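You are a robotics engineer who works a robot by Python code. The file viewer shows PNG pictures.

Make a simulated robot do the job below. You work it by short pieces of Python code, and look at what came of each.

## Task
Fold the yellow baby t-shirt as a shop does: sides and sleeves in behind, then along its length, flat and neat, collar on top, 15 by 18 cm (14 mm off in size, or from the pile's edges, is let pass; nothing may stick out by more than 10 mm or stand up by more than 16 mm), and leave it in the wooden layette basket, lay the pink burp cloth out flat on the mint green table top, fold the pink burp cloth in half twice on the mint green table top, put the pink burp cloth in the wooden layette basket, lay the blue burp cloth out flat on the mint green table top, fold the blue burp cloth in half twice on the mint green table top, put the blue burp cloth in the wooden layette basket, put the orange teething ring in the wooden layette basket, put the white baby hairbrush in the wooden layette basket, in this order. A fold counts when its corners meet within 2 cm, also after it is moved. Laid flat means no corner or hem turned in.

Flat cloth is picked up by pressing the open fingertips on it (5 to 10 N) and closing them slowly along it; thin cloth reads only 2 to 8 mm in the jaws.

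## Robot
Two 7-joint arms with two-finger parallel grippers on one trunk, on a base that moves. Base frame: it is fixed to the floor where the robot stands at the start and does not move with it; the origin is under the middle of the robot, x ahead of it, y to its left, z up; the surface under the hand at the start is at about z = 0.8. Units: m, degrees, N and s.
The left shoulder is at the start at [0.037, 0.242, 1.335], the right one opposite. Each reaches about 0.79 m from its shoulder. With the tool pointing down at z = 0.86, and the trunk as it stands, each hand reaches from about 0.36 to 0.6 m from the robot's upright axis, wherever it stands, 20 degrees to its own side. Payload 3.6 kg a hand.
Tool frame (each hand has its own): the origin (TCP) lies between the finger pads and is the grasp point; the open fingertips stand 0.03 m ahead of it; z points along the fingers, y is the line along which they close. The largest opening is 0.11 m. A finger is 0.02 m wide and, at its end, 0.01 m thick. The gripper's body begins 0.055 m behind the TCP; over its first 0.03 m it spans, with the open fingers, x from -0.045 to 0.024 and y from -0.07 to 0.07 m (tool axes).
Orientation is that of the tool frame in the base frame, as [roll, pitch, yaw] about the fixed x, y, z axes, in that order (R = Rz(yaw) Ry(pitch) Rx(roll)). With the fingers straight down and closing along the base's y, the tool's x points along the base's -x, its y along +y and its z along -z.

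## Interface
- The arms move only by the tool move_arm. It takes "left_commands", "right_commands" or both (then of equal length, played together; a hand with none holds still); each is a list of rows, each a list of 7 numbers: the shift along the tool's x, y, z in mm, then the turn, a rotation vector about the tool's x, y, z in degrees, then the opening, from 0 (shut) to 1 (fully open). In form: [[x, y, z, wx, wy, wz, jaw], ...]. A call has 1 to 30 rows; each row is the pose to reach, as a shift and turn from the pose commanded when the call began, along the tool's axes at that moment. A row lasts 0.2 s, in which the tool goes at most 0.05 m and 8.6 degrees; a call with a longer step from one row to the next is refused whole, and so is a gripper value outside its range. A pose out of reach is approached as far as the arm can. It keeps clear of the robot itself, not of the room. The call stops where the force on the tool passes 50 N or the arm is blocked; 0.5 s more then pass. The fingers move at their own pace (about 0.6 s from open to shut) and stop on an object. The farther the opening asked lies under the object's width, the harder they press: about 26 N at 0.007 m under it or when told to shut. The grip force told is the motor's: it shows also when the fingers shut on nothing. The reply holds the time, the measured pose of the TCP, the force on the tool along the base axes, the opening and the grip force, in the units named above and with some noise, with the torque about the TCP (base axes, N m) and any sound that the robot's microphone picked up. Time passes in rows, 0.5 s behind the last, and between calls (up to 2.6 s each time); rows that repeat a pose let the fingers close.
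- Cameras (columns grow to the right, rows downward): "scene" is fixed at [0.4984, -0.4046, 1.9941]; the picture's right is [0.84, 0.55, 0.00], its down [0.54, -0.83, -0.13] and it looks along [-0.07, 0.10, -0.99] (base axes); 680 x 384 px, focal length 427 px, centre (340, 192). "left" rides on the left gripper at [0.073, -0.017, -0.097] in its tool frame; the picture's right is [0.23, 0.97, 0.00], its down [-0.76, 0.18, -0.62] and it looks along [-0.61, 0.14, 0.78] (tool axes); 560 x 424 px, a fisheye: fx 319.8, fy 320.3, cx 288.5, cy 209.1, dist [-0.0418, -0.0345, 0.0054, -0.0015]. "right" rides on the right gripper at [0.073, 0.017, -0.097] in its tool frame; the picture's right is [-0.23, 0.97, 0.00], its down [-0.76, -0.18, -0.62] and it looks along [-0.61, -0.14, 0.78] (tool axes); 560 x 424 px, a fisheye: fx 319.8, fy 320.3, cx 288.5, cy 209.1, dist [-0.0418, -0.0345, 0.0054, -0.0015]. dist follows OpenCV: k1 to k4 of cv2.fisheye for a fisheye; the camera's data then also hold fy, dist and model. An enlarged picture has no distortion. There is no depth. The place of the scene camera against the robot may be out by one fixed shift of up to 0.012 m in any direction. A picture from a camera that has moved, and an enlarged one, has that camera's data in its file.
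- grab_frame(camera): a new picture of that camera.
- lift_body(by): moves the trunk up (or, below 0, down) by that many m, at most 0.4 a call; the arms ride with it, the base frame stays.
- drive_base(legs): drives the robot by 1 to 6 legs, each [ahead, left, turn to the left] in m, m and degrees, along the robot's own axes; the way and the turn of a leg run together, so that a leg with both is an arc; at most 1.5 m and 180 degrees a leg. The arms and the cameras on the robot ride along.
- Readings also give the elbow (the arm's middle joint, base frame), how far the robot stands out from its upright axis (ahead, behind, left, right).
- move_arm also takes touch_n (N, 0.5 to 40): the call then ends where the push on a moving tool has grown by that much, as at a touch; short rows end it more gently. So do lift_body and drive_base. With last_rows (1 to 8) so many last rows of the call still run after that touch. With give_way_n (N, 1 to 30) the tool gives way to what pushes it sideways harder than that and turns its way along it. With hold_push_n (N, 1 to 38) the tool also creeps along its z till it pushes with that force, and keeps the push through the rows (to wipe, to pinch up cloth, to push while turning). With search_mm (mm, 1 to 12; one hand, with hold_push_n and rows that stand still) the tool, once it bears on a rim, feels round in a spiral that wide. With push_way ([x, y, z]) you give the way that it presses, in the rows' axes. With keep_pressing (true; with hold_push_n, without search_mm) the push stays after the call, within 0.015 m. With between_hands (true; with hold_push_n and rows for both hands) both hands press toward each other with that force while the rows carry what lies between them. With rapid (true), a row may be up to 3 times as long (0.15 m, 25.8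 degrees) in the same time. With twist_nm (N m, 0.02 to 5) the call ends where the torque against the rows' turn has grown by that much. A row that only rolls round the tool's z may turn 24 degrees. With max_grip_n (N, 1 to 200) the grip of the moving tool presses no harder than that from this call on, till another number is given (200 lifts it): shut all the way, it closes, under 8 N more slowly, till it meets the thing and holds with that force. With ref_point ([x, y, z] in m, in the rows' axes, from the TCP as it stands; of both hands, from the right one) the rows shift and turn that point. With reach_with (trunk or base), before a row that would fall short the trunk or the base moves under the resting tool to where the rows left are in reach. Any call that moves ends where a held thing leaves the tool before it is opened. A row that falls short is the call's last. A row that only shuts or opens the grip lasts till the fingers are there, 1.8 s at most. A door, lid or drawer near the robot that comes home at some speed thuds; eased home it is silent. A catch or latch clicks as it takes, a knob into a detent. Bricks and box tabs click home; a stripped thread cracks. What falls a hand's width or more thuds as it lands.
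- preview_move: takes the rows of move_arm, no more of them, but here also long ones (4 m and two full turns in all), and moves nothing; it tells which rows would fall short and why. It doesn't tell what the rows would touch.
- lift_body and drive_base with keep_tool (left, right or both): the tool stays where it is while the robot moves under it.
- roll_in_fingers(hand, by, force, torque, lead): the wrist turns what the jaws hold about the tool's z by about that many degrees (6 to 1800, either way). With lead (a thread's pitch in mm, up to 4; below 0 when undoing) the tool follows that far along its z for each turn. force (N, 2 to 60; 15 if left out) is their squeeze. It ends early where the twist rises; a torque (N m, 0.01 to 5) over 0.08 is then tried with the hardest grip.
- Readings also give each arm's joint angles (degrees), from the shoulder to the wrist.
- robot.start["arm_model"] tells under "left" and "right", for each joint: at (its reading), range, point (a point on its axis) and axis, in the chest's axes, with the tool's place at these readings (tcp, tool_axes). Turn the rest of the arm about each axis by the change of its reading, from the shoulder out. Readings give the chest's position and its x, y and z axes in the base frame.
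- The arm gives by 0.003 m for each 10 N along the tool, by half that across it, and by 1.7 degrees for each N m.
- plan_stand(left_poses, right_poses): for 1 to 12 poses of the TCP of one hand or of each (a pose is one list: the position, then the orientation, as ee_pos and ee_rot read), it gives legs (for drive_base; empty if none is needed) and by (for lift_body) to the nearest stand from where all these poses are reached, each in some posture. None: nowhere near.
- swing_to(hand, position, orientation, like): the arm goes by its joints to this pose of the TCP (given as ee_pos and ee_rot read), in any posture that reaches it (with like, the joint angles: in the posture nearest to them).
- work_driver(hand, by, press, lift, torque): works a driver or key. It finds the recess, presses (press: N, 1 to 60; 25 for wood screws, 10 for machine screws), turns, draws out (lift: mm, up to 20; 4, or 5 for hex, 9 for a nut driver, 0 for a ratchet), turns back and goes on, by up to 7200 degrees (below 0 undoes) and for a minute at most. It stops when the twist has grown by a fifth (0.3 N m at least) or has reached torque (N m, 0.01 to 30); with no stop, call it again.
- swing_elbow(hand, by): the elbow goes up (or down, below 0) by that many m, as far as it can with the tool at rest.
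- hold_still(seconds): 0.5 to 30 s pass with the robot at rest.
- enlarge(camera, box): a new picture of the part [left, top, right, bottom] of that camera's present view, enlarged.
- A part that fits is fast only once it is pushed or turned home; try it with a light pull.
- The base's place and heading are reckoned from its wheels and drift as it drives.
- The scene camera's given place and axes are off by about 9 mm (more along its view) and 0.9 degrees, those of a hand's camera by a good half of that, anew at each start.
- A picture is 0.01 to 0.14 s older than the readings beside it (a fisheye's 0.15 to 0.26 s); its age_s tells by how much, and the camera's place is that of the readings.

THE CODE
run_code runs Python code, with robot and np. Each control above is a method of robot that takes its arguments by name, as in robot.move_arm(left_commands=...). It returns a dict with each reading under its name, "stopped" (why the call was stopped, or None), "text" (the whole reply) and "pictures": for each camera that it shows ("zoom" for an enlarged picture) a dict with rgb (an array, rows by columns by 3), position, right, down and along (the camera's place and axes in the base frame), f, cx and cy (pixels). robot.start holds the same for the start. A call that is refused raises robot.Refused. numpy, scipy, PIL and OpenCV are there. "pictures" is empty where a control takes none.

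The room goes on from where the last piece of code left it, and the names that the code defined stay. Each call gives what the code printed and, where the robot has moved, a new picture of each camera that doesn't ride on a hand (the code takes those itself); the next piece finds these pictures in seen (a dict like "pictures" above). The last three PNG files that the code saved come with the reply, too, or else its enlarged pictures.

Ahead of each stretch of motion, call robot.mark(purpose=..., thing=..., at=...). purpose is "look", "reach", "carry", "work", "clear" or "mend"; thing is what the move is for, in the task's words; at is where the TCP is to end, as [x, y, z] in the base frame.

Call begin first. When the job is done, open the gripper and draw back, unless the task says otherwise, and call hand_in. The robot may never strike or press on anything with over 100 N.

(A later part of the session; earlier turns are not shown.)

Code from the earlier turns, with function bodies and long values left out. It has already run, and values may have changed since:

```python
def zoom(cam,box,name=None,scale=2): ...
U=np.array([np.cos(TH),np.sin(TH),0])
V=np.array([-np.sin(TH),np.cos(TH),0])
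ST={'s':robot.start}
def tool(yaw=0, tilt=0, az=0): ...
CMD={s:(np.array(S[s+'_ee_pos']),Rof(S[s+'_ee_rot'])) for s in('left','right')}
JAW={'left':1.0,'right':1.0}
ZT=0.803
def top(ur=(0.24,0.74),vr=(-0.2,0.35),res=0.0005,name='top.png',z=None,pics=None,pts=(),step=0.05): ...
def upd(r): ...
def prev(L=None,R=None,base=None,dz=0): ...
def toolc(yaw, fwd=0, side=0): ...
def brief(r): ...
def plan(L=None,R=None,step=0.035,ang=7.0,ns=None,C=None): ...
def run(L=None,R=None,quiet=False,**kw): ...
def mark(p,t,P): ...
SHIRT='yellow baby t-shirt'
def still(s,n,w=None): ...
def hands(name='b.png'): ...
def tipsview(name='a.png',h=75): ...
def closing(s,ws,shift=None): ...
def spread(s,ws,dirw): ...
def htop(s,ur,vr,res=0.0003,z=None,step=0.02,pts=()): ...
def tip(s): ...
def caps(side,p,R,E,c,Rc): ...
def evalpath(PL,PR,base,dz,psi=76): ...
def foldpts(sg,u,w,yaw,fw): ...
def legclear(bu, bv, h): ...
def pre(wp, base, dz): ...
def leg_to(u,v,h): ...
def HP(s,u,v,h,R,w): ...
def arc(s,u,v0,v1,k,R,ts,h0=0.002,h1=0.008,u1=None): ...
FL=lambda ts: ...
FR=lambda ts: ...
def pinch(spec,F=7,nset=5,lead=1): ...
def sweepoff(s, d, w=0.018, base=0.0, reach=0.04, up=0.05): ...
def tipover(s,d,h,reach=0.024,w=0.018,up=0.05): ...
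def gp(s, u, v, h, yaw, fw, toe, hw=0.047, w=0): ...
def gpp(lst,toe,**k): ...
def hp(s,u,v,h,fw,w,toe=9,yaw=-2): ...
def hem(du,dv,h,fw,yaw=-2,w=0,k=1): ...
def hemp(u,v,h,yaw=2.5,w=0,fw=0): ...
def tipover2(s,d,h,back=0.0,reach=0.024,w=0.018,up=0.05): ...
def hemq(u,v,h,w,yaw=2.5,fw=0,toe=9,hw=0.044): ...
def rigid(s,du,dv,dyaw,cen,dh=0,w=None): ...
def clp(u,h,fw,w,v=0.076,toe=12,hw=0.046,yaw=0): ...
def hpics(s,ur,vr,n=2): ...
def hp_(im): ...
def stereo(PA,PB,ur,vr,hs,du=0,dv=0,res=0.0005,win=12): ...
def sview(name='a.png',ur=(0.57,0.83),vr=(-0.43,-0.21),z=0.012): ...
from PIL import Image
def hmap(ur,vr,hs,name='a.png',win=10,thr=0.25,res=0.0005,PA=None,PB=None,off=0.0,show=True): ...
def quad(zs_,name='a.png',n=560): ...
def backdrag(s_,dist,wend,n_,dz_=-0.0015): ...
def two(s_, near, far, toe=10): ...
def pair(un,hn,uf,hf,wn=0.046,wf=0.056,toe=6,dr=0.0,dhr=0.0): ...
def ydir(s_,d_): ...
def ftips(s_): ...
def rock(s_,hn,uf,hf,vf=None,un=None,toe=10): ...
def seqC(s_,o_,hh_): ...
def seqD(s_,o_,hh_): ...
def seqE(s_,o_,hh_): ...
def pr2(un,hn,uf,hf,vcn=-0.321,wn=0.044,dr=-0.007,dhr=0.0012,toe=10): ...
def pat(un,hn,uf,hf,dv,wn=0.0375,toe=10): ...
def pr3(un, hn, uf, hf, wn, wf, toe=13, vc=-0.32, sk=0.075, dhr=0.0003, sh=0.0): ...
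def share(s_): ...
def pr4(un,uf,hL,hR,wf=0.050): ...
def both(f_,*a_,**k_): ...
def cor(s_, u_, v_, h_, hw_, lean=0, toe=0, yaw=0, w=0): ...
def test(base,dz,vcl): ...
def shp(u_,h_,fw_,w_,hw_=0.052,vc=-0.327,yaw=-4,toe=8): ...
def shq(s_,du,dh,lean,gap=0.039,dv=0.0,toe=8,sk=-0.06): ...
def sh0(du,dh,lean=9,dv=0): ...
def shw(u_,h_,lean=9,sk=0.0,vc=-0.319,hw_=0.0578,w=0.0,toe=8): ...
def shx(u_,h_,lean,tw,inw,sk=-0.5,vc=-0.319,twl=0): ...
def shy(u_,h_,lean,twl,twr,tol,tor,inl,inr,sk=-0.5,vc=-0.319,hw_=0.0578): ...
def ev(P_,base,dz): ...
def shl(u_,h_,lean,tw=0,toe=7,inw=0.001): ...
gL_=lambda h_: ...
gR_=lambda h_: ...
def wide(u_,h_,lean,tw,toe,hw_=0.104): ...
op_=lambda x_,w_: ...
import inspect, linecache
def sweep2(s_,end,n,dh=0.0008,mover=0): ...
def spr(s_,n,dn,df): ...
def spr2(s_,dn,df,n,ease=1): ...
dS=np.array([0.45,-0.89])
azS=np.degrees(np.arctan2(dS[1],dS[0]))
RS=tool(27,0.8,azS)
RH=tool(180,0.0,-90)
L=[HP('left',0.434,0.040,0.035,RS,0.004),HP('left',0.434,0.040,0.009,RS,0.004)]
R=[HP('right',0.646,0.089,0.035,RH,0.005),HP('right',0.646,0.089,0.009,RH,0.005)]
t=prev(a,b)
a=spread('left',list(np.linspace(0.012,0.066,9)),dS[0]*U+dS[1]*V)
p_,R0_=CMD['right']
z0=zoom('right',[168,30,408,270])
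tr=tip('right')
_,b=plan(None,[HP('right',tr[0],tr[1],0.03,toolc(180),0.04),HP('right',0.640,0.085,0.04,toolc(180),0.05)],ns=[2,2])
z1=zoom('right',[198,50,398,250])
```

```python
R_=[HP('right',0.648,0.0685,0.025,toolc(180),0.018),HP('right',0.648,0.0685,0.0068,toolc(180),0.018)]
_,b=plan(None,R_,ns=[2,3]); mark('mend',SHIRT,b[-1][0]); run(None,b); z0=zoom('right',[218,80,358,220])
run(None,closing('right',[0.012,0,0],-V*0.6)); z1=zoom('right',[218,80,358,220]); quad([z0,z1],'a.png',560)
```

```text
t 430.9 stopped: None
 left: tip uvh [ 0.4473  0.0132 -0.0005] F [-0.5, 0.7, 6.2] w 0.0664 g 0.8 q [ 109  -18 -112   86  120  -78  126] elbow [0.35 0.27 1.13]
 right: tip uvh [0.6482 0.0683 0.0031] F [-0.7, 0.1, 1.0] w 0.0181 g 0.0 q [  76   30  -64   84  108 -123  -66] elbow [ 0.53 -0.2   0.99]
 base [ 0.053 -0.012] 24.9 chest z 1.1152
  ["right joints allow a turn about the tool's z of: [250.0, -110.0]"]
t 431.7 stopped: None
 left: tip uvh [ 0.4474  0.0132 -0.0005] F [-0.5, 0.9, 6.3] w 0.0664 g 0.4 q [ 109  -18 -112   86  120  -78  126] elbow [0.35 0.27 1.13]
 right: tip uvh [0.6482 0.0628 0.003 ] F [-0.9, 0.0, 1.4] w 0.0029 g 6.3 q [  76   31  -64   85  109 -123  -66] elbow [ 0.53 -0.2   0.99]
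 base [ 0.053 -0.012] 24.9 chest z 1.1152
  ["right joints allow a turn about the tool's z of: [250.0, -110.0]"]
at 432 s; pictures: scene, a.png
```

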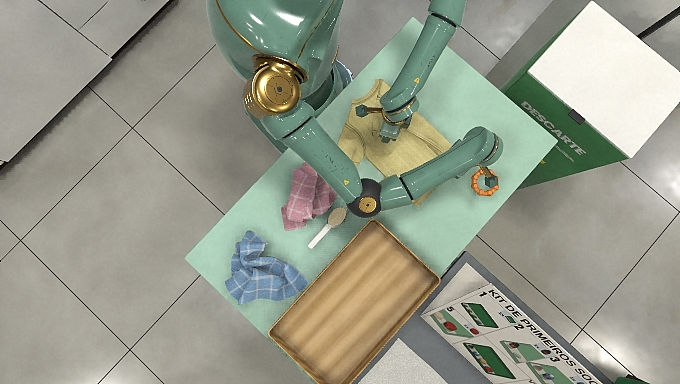

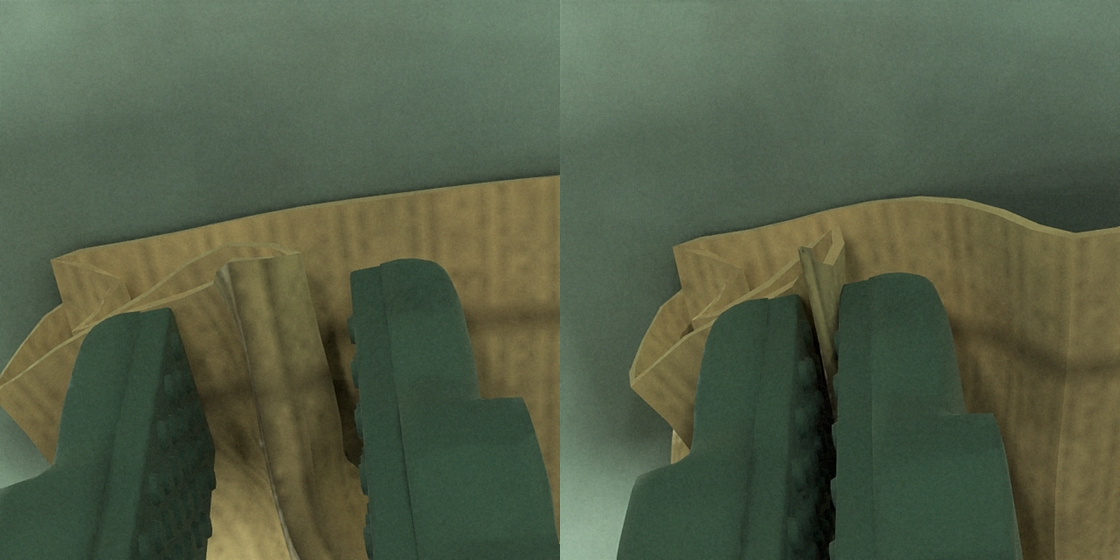

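```python
pts=[(0.068,0.022),(0.095,0.040),(0.128,0.036)]
R_=[HP('right',0.6482,v_,h_,toolc(180),0) for v_,h_ in pts]
_,b=plan(None,R_,ns=[2,2,3]); mark('mend',SHIRT,HP('right',0.6482,0.06,0.011,toolc(180),0)[0]); run(None,b); z0=zoom('right',[188,60,408,280])
quad([z0,zoom('left',[280,150,500,370])],'a.png',560)
Image.fromarray(htop('right',(0.56,0.69),(-0.11,0.17),res=0.00025,z=ZT-0.001,step=0.01)).save('b.png'); top((0.28,0.70),(-0.2,0.33),0.0006,'top.png',step=0.02);
```

```text
t 433.6 stopped: None
 left: tip uvh [ 0.4475  0.0131 -0.0005] F [0.1, 0.9, 6.0] w 0.0664 g 0.8 q [ 109  -18 -112   86  120  -78  126] elbow [0.35 0.27 1.13]
 right: tip uvh [0.6479 0.1276 0.0326] F [-1.3, -0.4, 0.3] w 0.0028 g 6.7 q [  82   20  -66   75  110 -125  -63] elbow [ 0.54 -0.14  1.02]
 base [ 0.053 -0.012] 24.9 chest z 1.1152
  ["right joints allow a turn about the tool's z of: [270.0, -120.0]"]
at 434 s; pictures: scene, a.png, b.png, top.png
```

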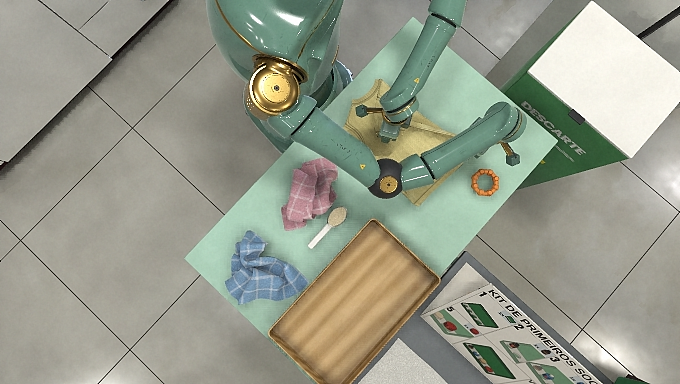

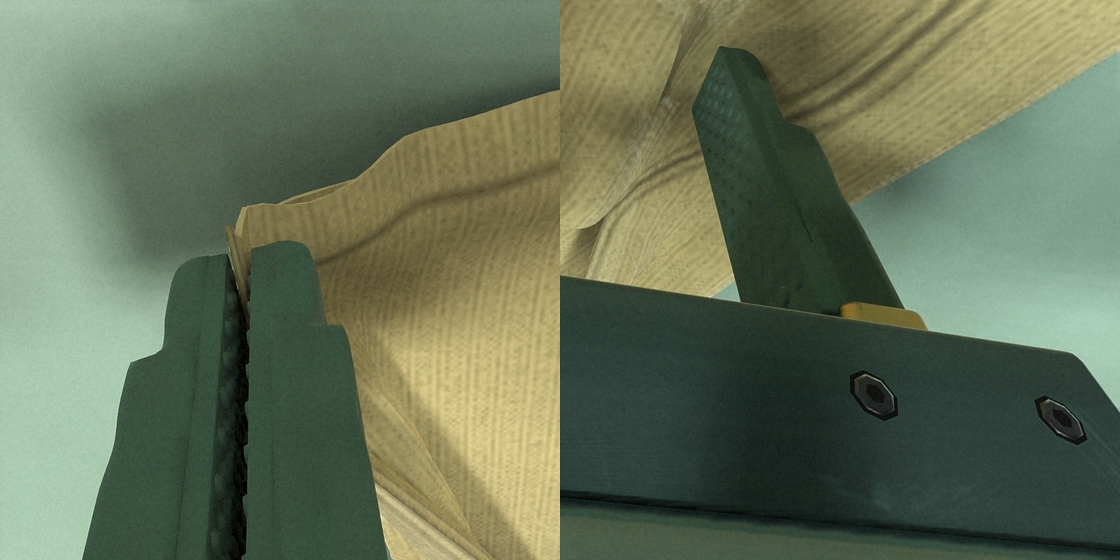

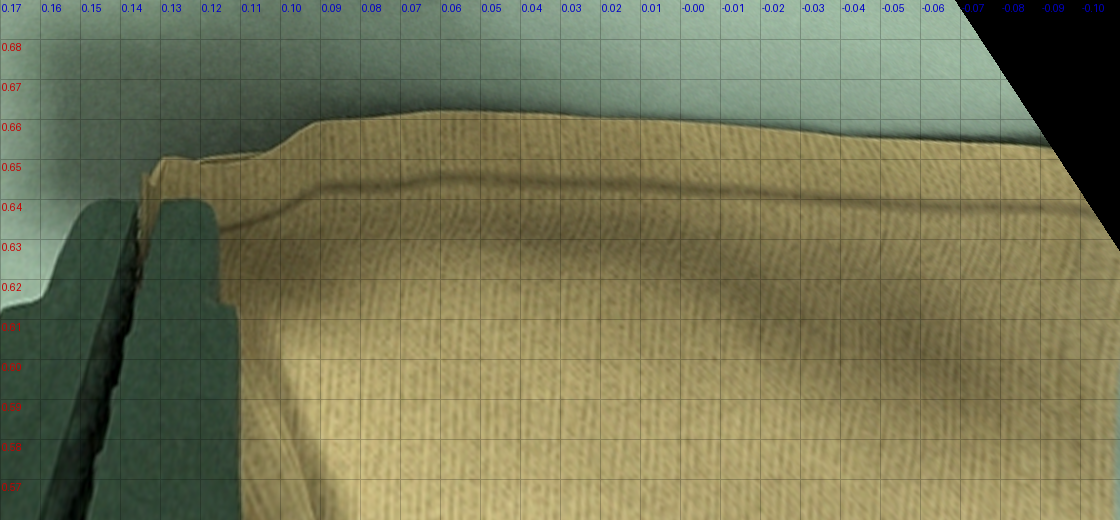

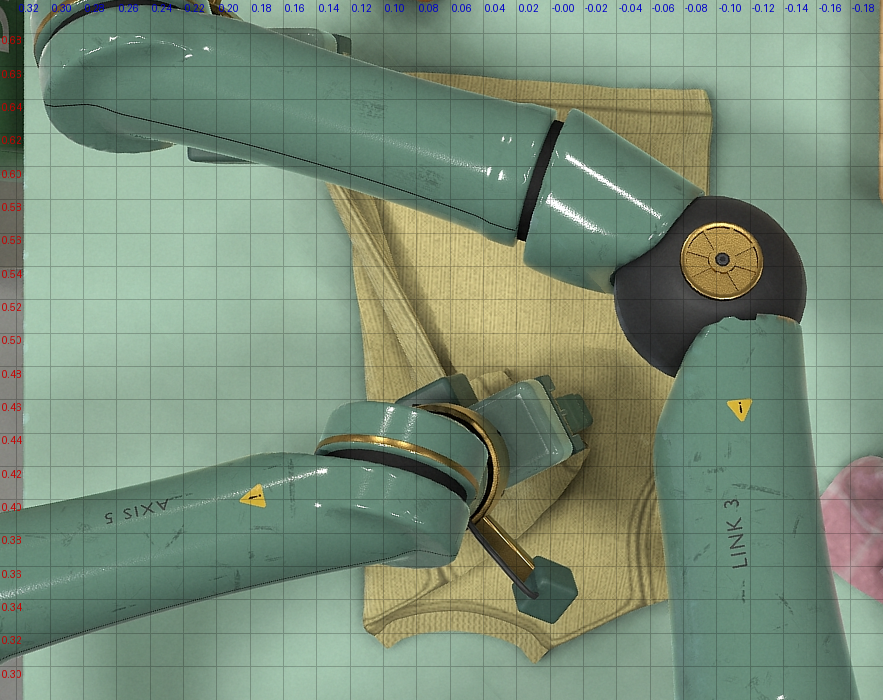

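```python
pts=[(0.142,0.017),(0.125,0.027),(0.105,0.031),(0.087,0.027),(0.075,0.019),(0.071,0.011)]
R_=[HP('right',0.6492,v_,h_,toolc(180),0) for v_,h_ in pts]
_,b=plan(None,R_,ns=[2,2,2,2,2,2]); run(None,b); z0=zoom('right',[188,60,408,280],'a.png')
Image.fromarray(htop('right',(0.56,0.69),(-0.11,0.17),res=0.00025,z=ZT+0.001,step=0.01)).save('b.png'); top((0.28,0.70),(-0.2,0.33),0.0006,'top.png',step=0.02);
```

```text
t 436.4 stopped: None
 left: tip uvh [ 0.4475  0.0131 -0.0005] F [0.1, 0.5, 5.9] w 0.0664 g 0.4 q [ 109  -18 -112   86  120  -78  126] elbow [0.35 0.27 1.13]
 right: tip uvh [0.6486 0.0714 0.0074] F [-0.7, -0.3, 1.0] w 0.0029 g 6.6 q [  77   30  -64   84  109 -122  -65] elbow [ 0.54 -0.19  1.  ]
 base [ 0.053 -0.012] 24.9 chest z 1.1152
  ["right joints allow a turn about the tool's z of: [250.0, -110.0]"]
at 436 s; pictures: scene, a.png, b.png, top.png
```

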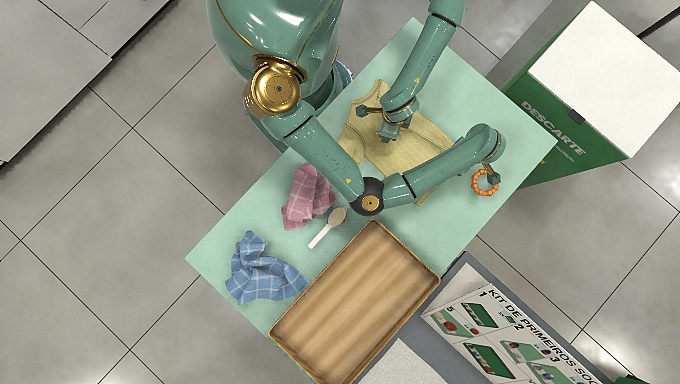

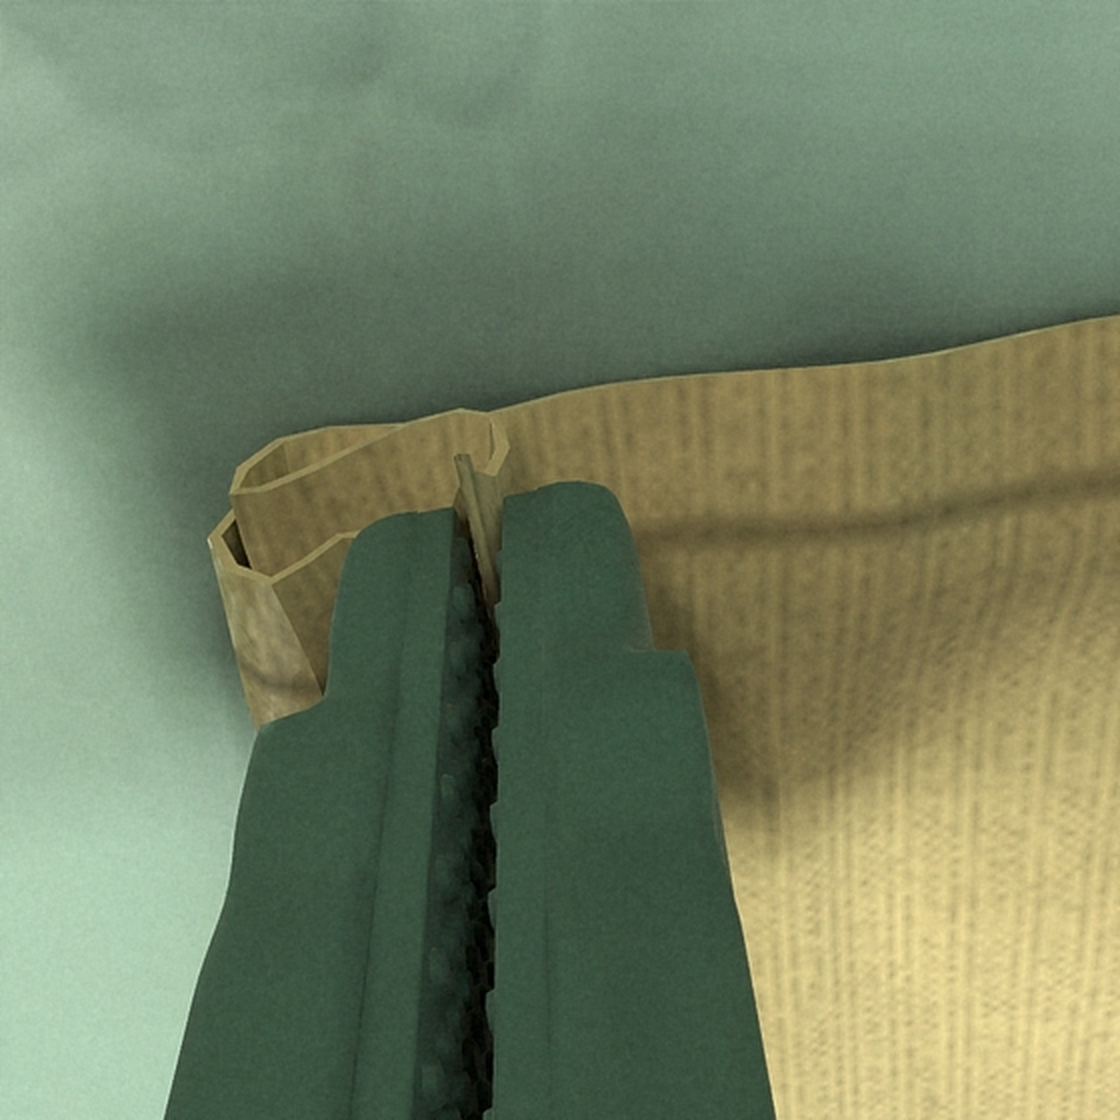

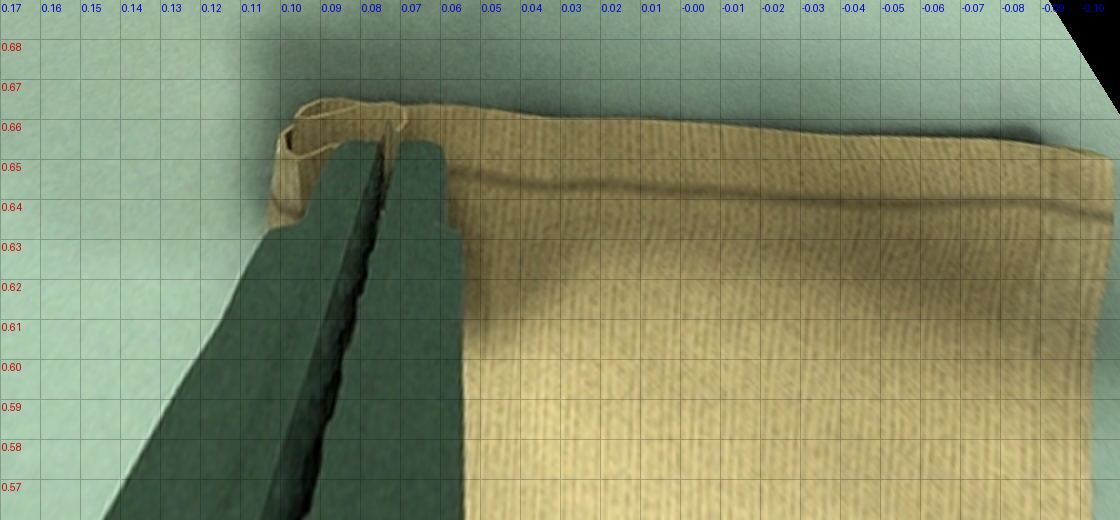

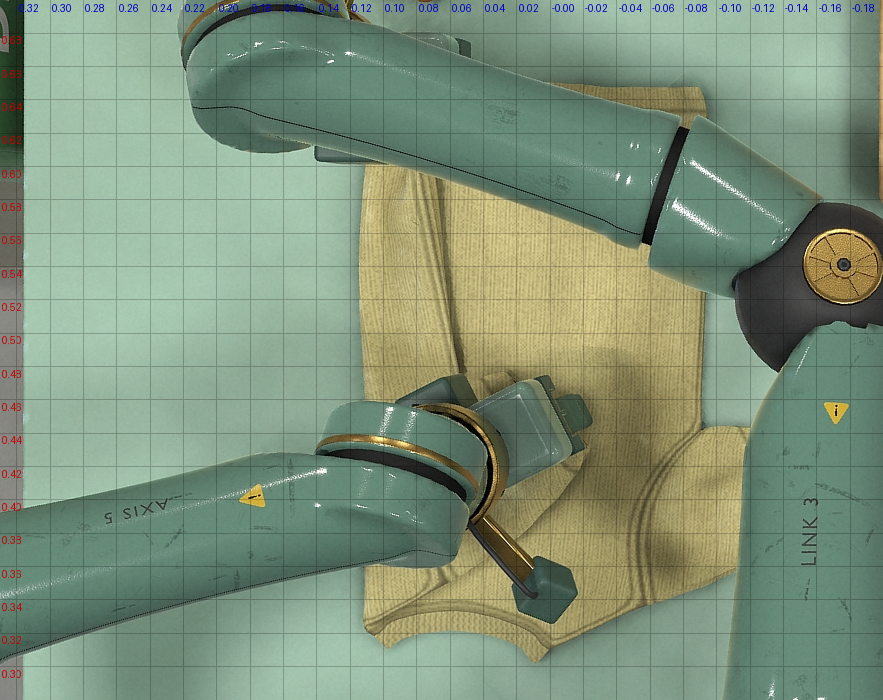

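```python
tl=tip('left'); u_=0.6486
R_=[HP('right',u_,0.0655,0.012,toolc(180),0.016),HP('right',u_,0.045,0.0125,toolc(180),0.016),HP('right',u_,0.040,0.045,toolc(180),0.028)]
hold_=(CMD['left'][0],CMD['left'][1],JAW['left'])
L_=[hold_,hold_,HP('left',tl[0],tl[1],0.045,CMD['left'][1],0.055)]
a,b=plan(L_,R_,ns=[2,3,2]); t=prev(a,b); print(t)
if t.startswith('every'):
    mark('clear',SHIRT,b[-1][0]); r=run(a,b,quiet=True); z0=zoom('right',[140,40,380,280])
    B2=(0.066,-0.14,25); mark('reach',SHIRT,HP('left',0.41,-0.14,0.045,toolc(25),0)[0])
    r=upd(robot.drive_base(legs=[leg_to(*B2)])); brief(r)
    hands(); top((0.28,0.70),(-0.2,0.2),0.0005,'top.png',step=0.02)
    Image.fromarray(np.hstack([htop('left',(0.29,0.52),(-0.19,0.14),res=0.0004,z=ZT-0.002),htop('right',(0.47,0.70),(-0.13,0.14),res=0.0004,z=ZT-0.001)])).save('a.png')
```

```text
every row is in reach
t 440.1 stopped: None
 left: tip uvh [ 0.4611 -0.1189  0.0383] F [0.1, -0.4, -0.4] w 0.0538 g 0.1 q [ 114  -16 -108   88  125  -81  126] elbow [0.36 0.14 1.16]
 right: tip uvh [ 0.6618 -0.0909  0.0413] F [-0.8, -0.5, -0.1] w 0.0277 g 0.0 q [  79   36  -64   90  116 -127  -62] elbow [ 0.55 -0.36  1.02]
 base [ 0.062 -0.14 ] 24.8 chest z 1.1152
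at 440 s; pictures: scene, b.png, top.png, a.png
```

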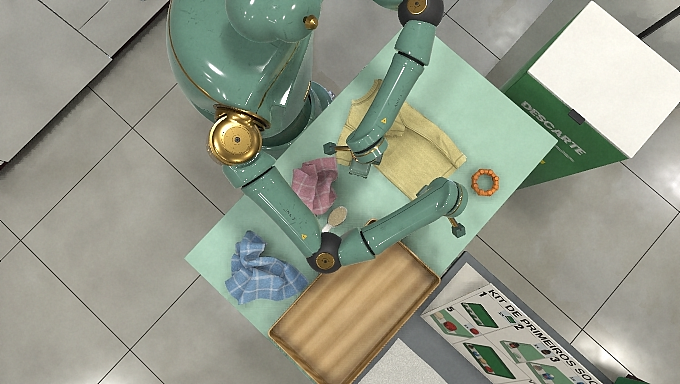

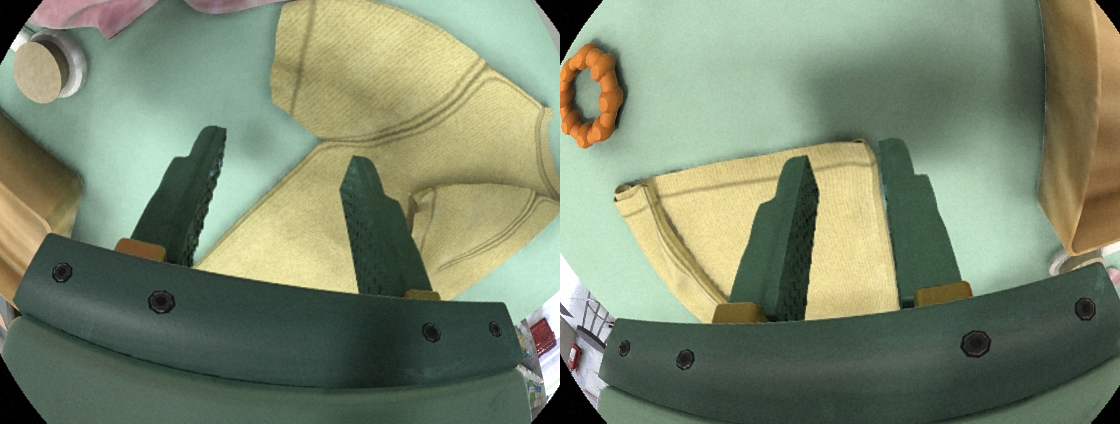

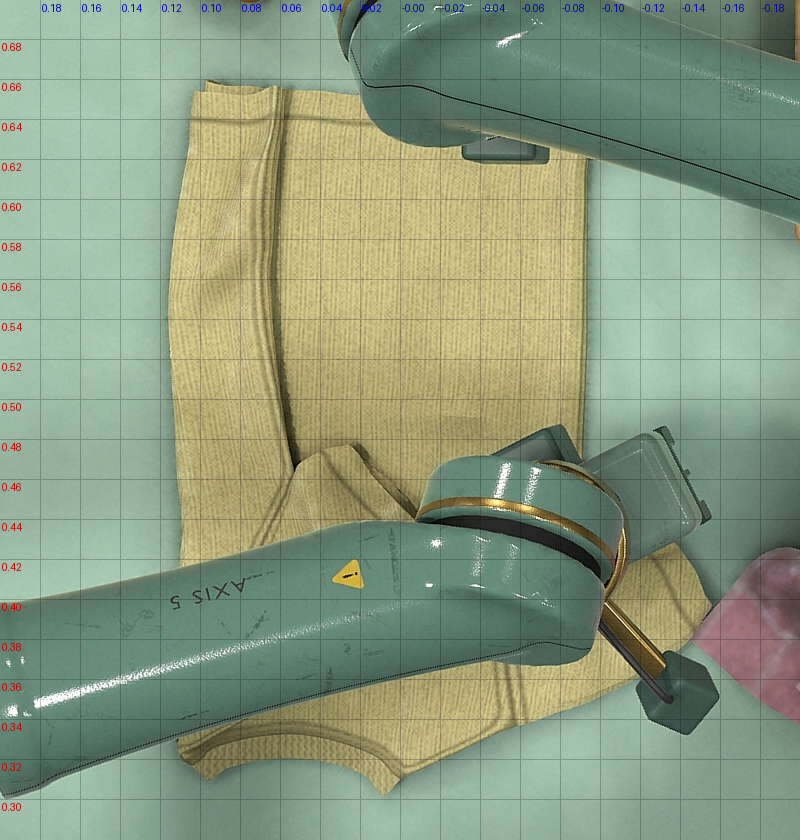

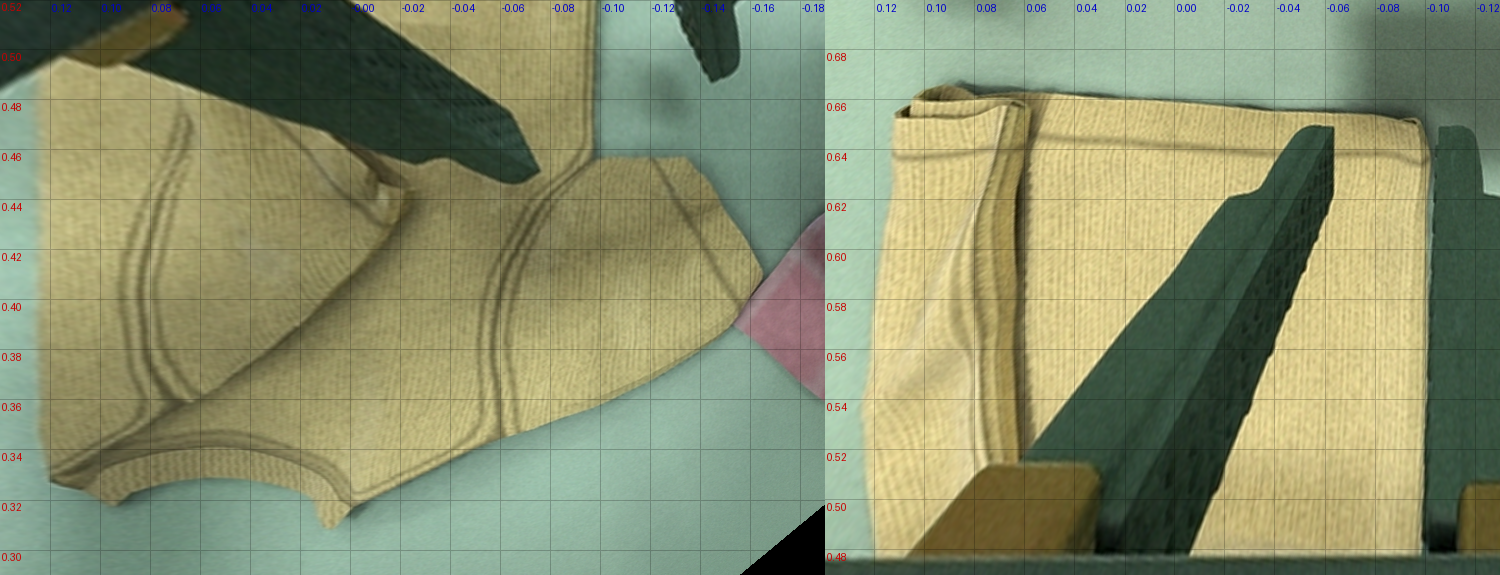

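```python
ax=np.array([0.568,-0.824]); RS=tool(34.5,1.5,np.degrees(np.arctan2(-ax[1],-ax[0]))); RH=tool(180,1.0,90)
L=[HP('left',0.4225,-0.1395,0.025,RS,0.028),HP('left',0.4225,-0.1395,0.006,RS,0.028)]
R=[HP('right',0.641,-0.0945,0.025,RH,0.028),HP('right',0.641,-0.0945,0.006,RH,0.028)]
a,b=plan(L,R,ns=[3,2]); t=prev(a,b); print(t)
if t.startswith('every'):
    mark('reach',SHIRT,a[-1][0]); r=run(a,b); z0=tipsview(h=90)
```

```text
every row is in reach
t 441.4 stopped: None
 left: tip uvh [ 0.4225 -0.1393  0.0018] F [0.1, -0.3, -0.1] w 0.0277 g 0.0 q [ 111  -22 -112   90  122  -78  140] elbow [0.37 0.11 1.14]
 right: tip uvh [ 0.6411 -0.0937  0.0026] F [-0.8, -0.5, 0.6] w 0.0277 g 0.1 q [  73   37  -63   95  109 -122  -62] elbow [ 0.54 -0.37  0.99]
 base [ 0.062 -0.14 ] 24.8 chest z 1.1155
  ["left joints allow a turn about the tool's z of: [340.0, -30.0]", "right joints allow a turn about the tool's z of: [240.0, -120.0]"]
at 441 s; pictures: scene, a.png
```

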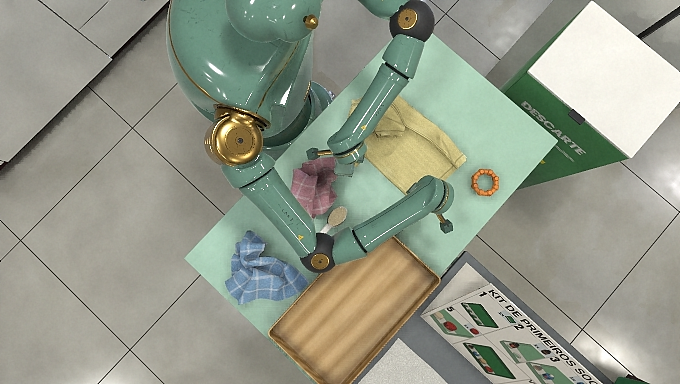

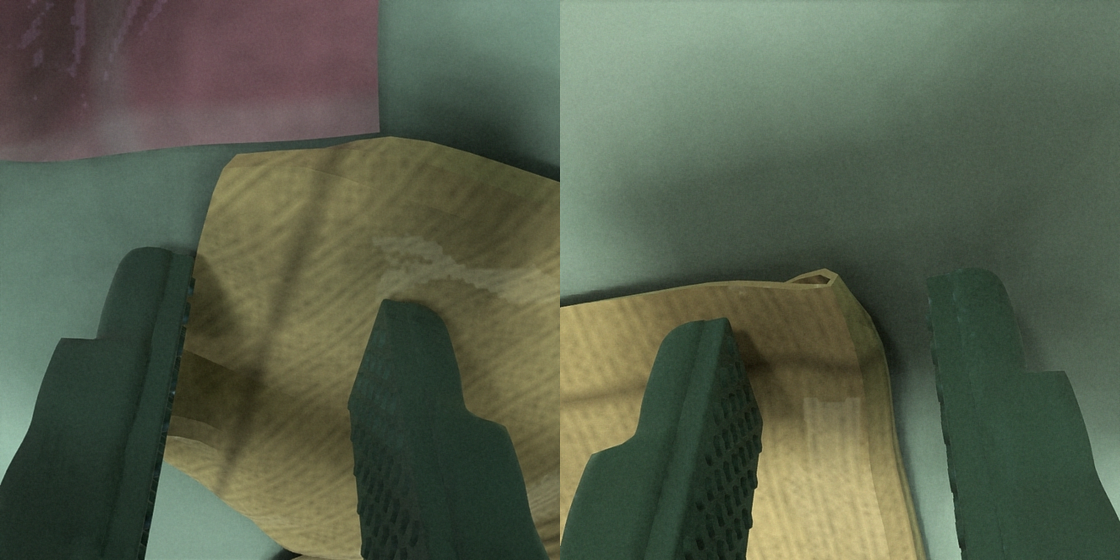

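```python
JAW['left']=JAW['right']=0.028/0.11
r=pinch({'left':V,'right':V}); z1=tipsview(h=90)
```

```text
t 448.6 stopped: None
 left: tip uvh [ 0.4145 -0.1296 -0.002 ] F [0.2, -1.3, 6.5] w 0.0048 g 7.7 q [ 112  -20 -113   93  120  -77  141] elbow [0.36 0.12 1.14]
 right: tip uvh [ 0.6407 -0.0818 -0.0027] F [-0.3, -0.5, 5.5] w 0.0031 g 4.9 q [  72   35  -63   93  108 -121  -63] elbow [ 0.54 -0.36  0.99]
 base [ 0.062 -0.14 ] 24.8 chest z 1.1158
  ["left joints allow a turn about the tool's z of: [340.0, -30.0]", "right joints allow a turn about the tool's z of: [240.0, -110.0]"]
at 449 s; pictures: scene, a.png
```

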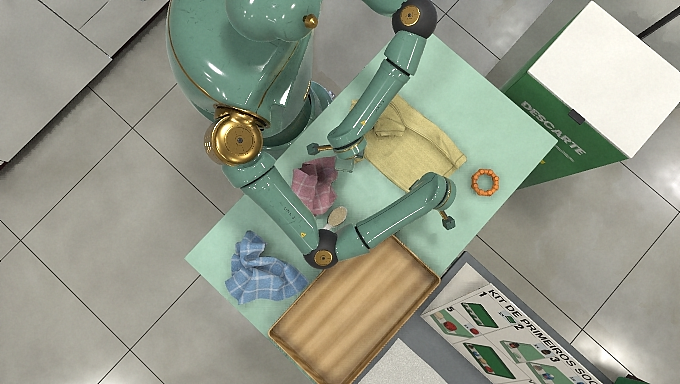

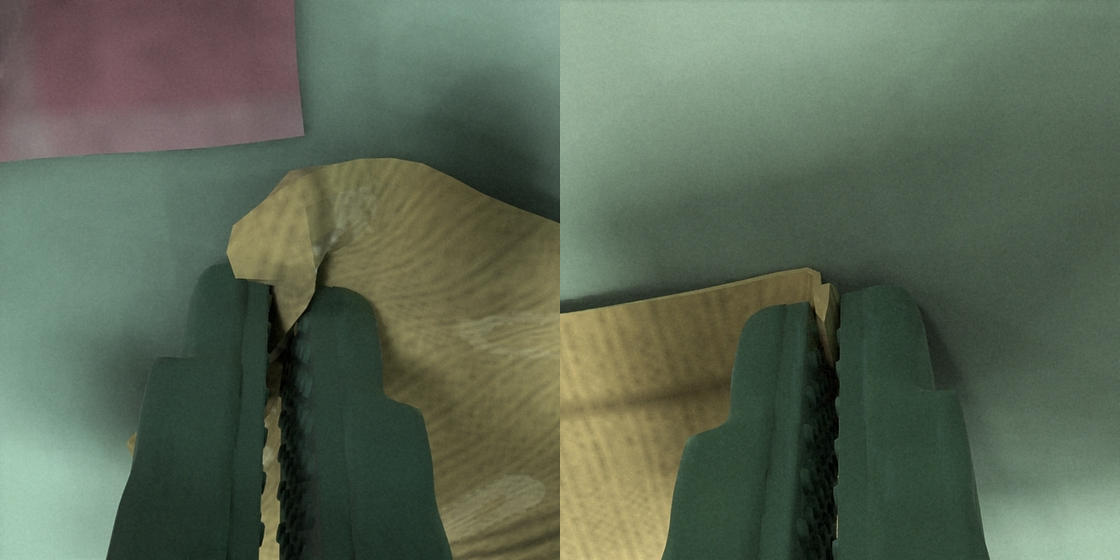

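```python
brief(ST['s']); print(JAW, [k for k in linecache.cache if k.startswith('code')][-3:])
z1=tipsview(h=90); top((0.28,0.70),(-0.2,0.2),0.0005,'top.png',step=0.02);
```

```text
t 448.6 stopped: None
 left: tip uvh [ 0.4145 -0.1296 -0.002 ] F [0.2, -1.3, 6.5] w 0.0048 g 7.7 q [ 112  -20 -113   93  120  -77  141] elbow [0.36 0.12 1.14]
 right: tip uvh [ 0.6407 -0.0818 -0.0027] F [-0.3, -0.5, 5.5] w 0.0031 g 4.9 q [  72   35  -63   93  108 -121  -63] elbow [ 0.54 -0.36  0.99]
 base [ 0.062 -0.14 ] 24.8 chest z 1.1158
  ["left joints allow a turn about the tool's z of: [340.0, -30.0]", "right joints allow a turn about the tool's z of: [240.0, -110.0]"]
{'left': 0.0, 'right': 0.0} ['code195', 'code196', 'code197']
at 449 s; pictures: a.png, top.png
```

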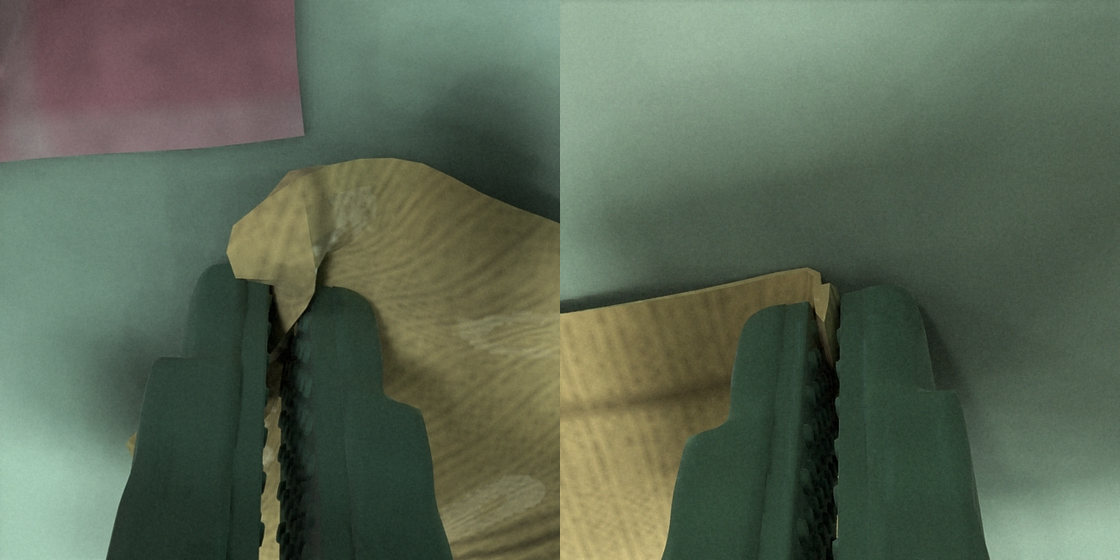

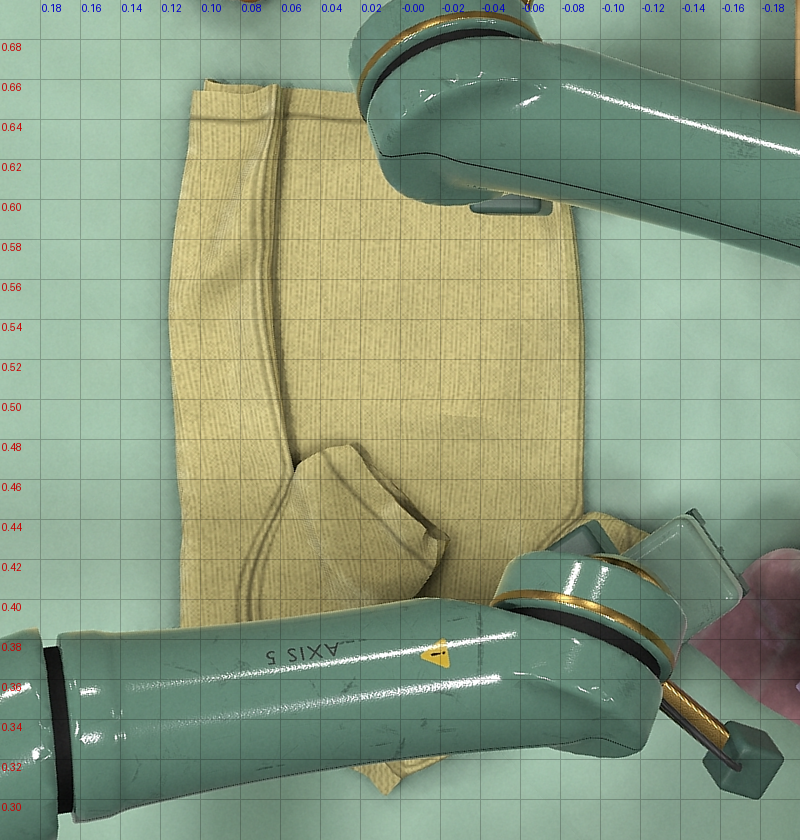

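```python
ts=np.linspace(0,180,21)[1:]
a=arc('left',0.4145,-0.1296,0.045,0.8,lambda t: toolc(34.5-76*t/180),ts,h1=0.013,u1=0.428)
b=arc('right',0.6407,-0.0818,-0.019,0.67,toolc(180),ts,h1=0.011,u1=0.6425)
t=prev(a,b); print(t,evalpath(a,b,None,0))
if t.startswith('every'):
    mark('work',SHIRT,a[-1][0]); r=run(a,b); hands(); top((0.28,0.70),(-0.2,0.2),0.0005,'top.png',step=0.02)
    Image.fromarray(np.hstack([htop('left',(0.29,0.52),(-0.08,0.15),res=0.0004,z=ZT),htop('right',(0.47,0.70),(-0.08,0.15),res=0.0004,z=ZT)])).save('a.png')
```

```text
every row is in reach (10, np.float64(0.092), 81, np.float64(0.055))
t 453.2 stopped: None
 left: tip uvh [0.4283 0.0457 0.0054] F [-0.1, -0.7, 1.4] w 0.0041 g 6.6 q [ 100   15 -102  110  111  -94   58] elbow [0.31 0.3  1.09]
 right: tip uvh [ 0.6424 -0.0188  0.0043] F [-0.9, -0.2, 1.4] w 0.0029 g 4.6 q [  78   23  -66   81  107 -122  -61] elbow [ 0.55 -0.29  1.  ]
 base [ 0.062 -0.14 ] 24.8 chest z 1.1157
  ["left joints allow a turn about the tool's z of: [260.0, -120.0]", "right joints allow a turn about the tool's z of: [240.0, -120.0]"]
at 455 s; pictures: scene, b.png, top.png, a.png
```

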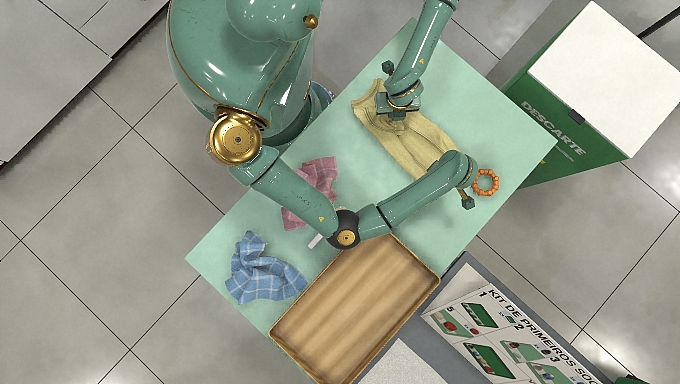

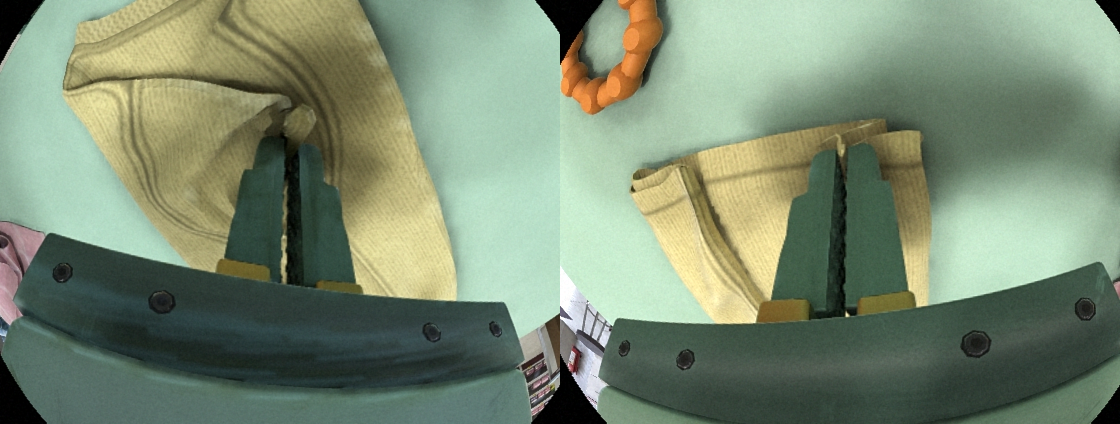

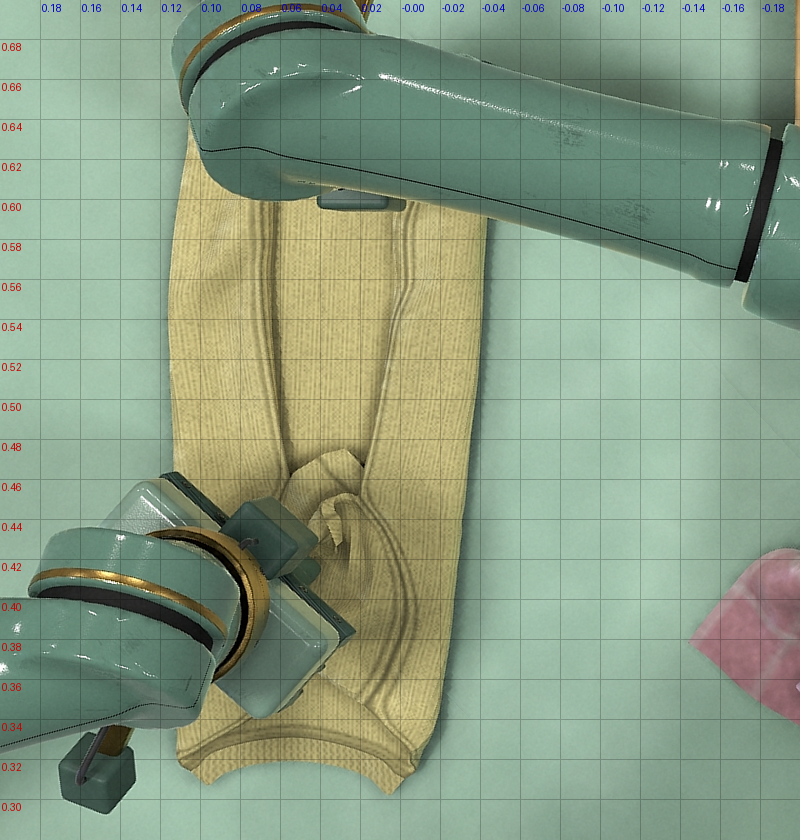

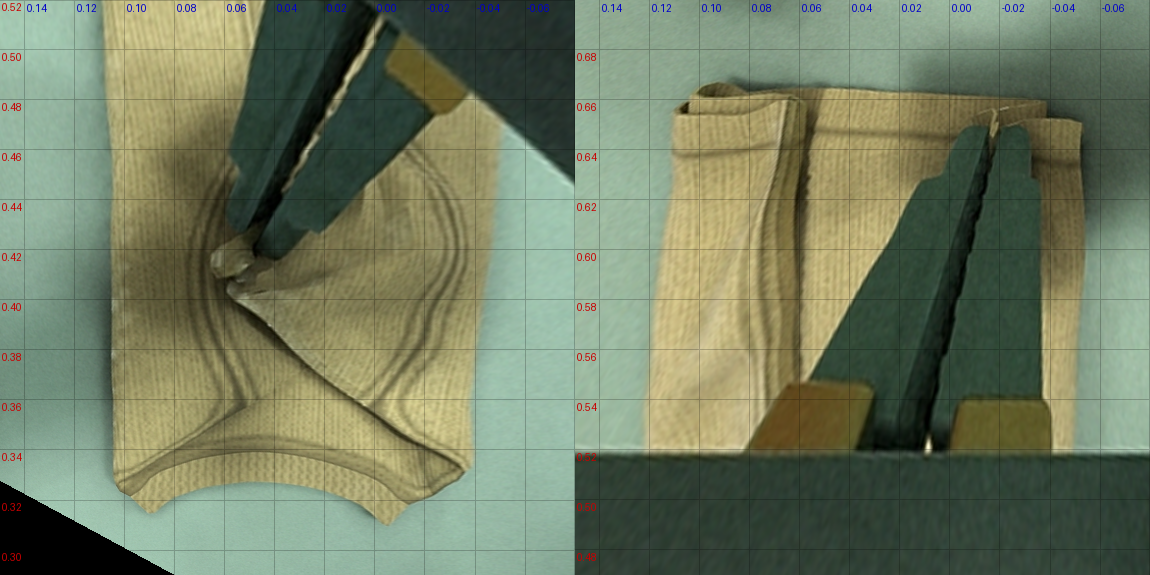

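```python
tl,tr=tip('left'),tip('right'); RL0=CMD['left'][1]; d_=np.array([0.66,0.75]); u_=0.6435
lp=lambda k,h,w: HP('left',tl[0]+d_[0]*k,tl[1]+d_[1]*k,h,RL0,w)
L_=[lp(0,0.013,0),lp(0.002,0.014,0),lp(0.009,0.0155,0.018),lp(0.036,0.0155,0.018),lp(0.038,0.045,0.018)]
R_=[HP('right',u_,-0.016,0.020,toolc(180),0),HP('right',u_,-0.007,0.012,toolc(180),0),HP('right',u_,-0.001,0.0125,toolc(180),0.016),HP('right',u_,0.021,0.0125,toolc(180),0.016),HP('right',u_,0.024,0.045,toolc(180),0.02)]
a,b=plan(L_,R_,ns=[2,2,2,4,2]); t=prev(a,b); print(t)
if t.startswith('every'):
    mark('clear',SHIRT,a[-1][0]); r=run(a,b); hands(); top((0.28,0.70),(-0.2,0.2),0.0005,'top.png',step=0.02)
    Image.fromarray(np.hstack([htop('left',(0.29,0.52),(-0.08,0.15),res=0.0004,z=ZT),htop('right',(0.47,0.70),(-0.08,0.15),res=0.0004,z=ZT)])).save('a.png')
```

```text
every row is in reach
t 457.6 stopped: None
 left: tip uvh [0.4542 0.0744 0.0393] F [0.1, -0.4, -0.5] w 0.0182 g 0.2 q [ 104   18 -100  107  117  -96   52] elbow [0.3  0.32 1.11]
 right: tip uvh [0.6434 0.0241 0.041 ] F [-0.7, 0.1, 0.1] w 0.0205 g 0.0 q [  84   16  -67   73  111 -126  -59] elbow [ 0.55 -0.25  1.02]
 base [ 0.062 -0.14 ] 24.8 chest z 1.1156
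  ["left joints allow a turn about the tool's z of: [250.0, -160.0]", "right joints allow a turn about the tool's z of: [270.0, -120.0]"]
at 458 s; pictures: scene, b.png, top.png, a.png
```

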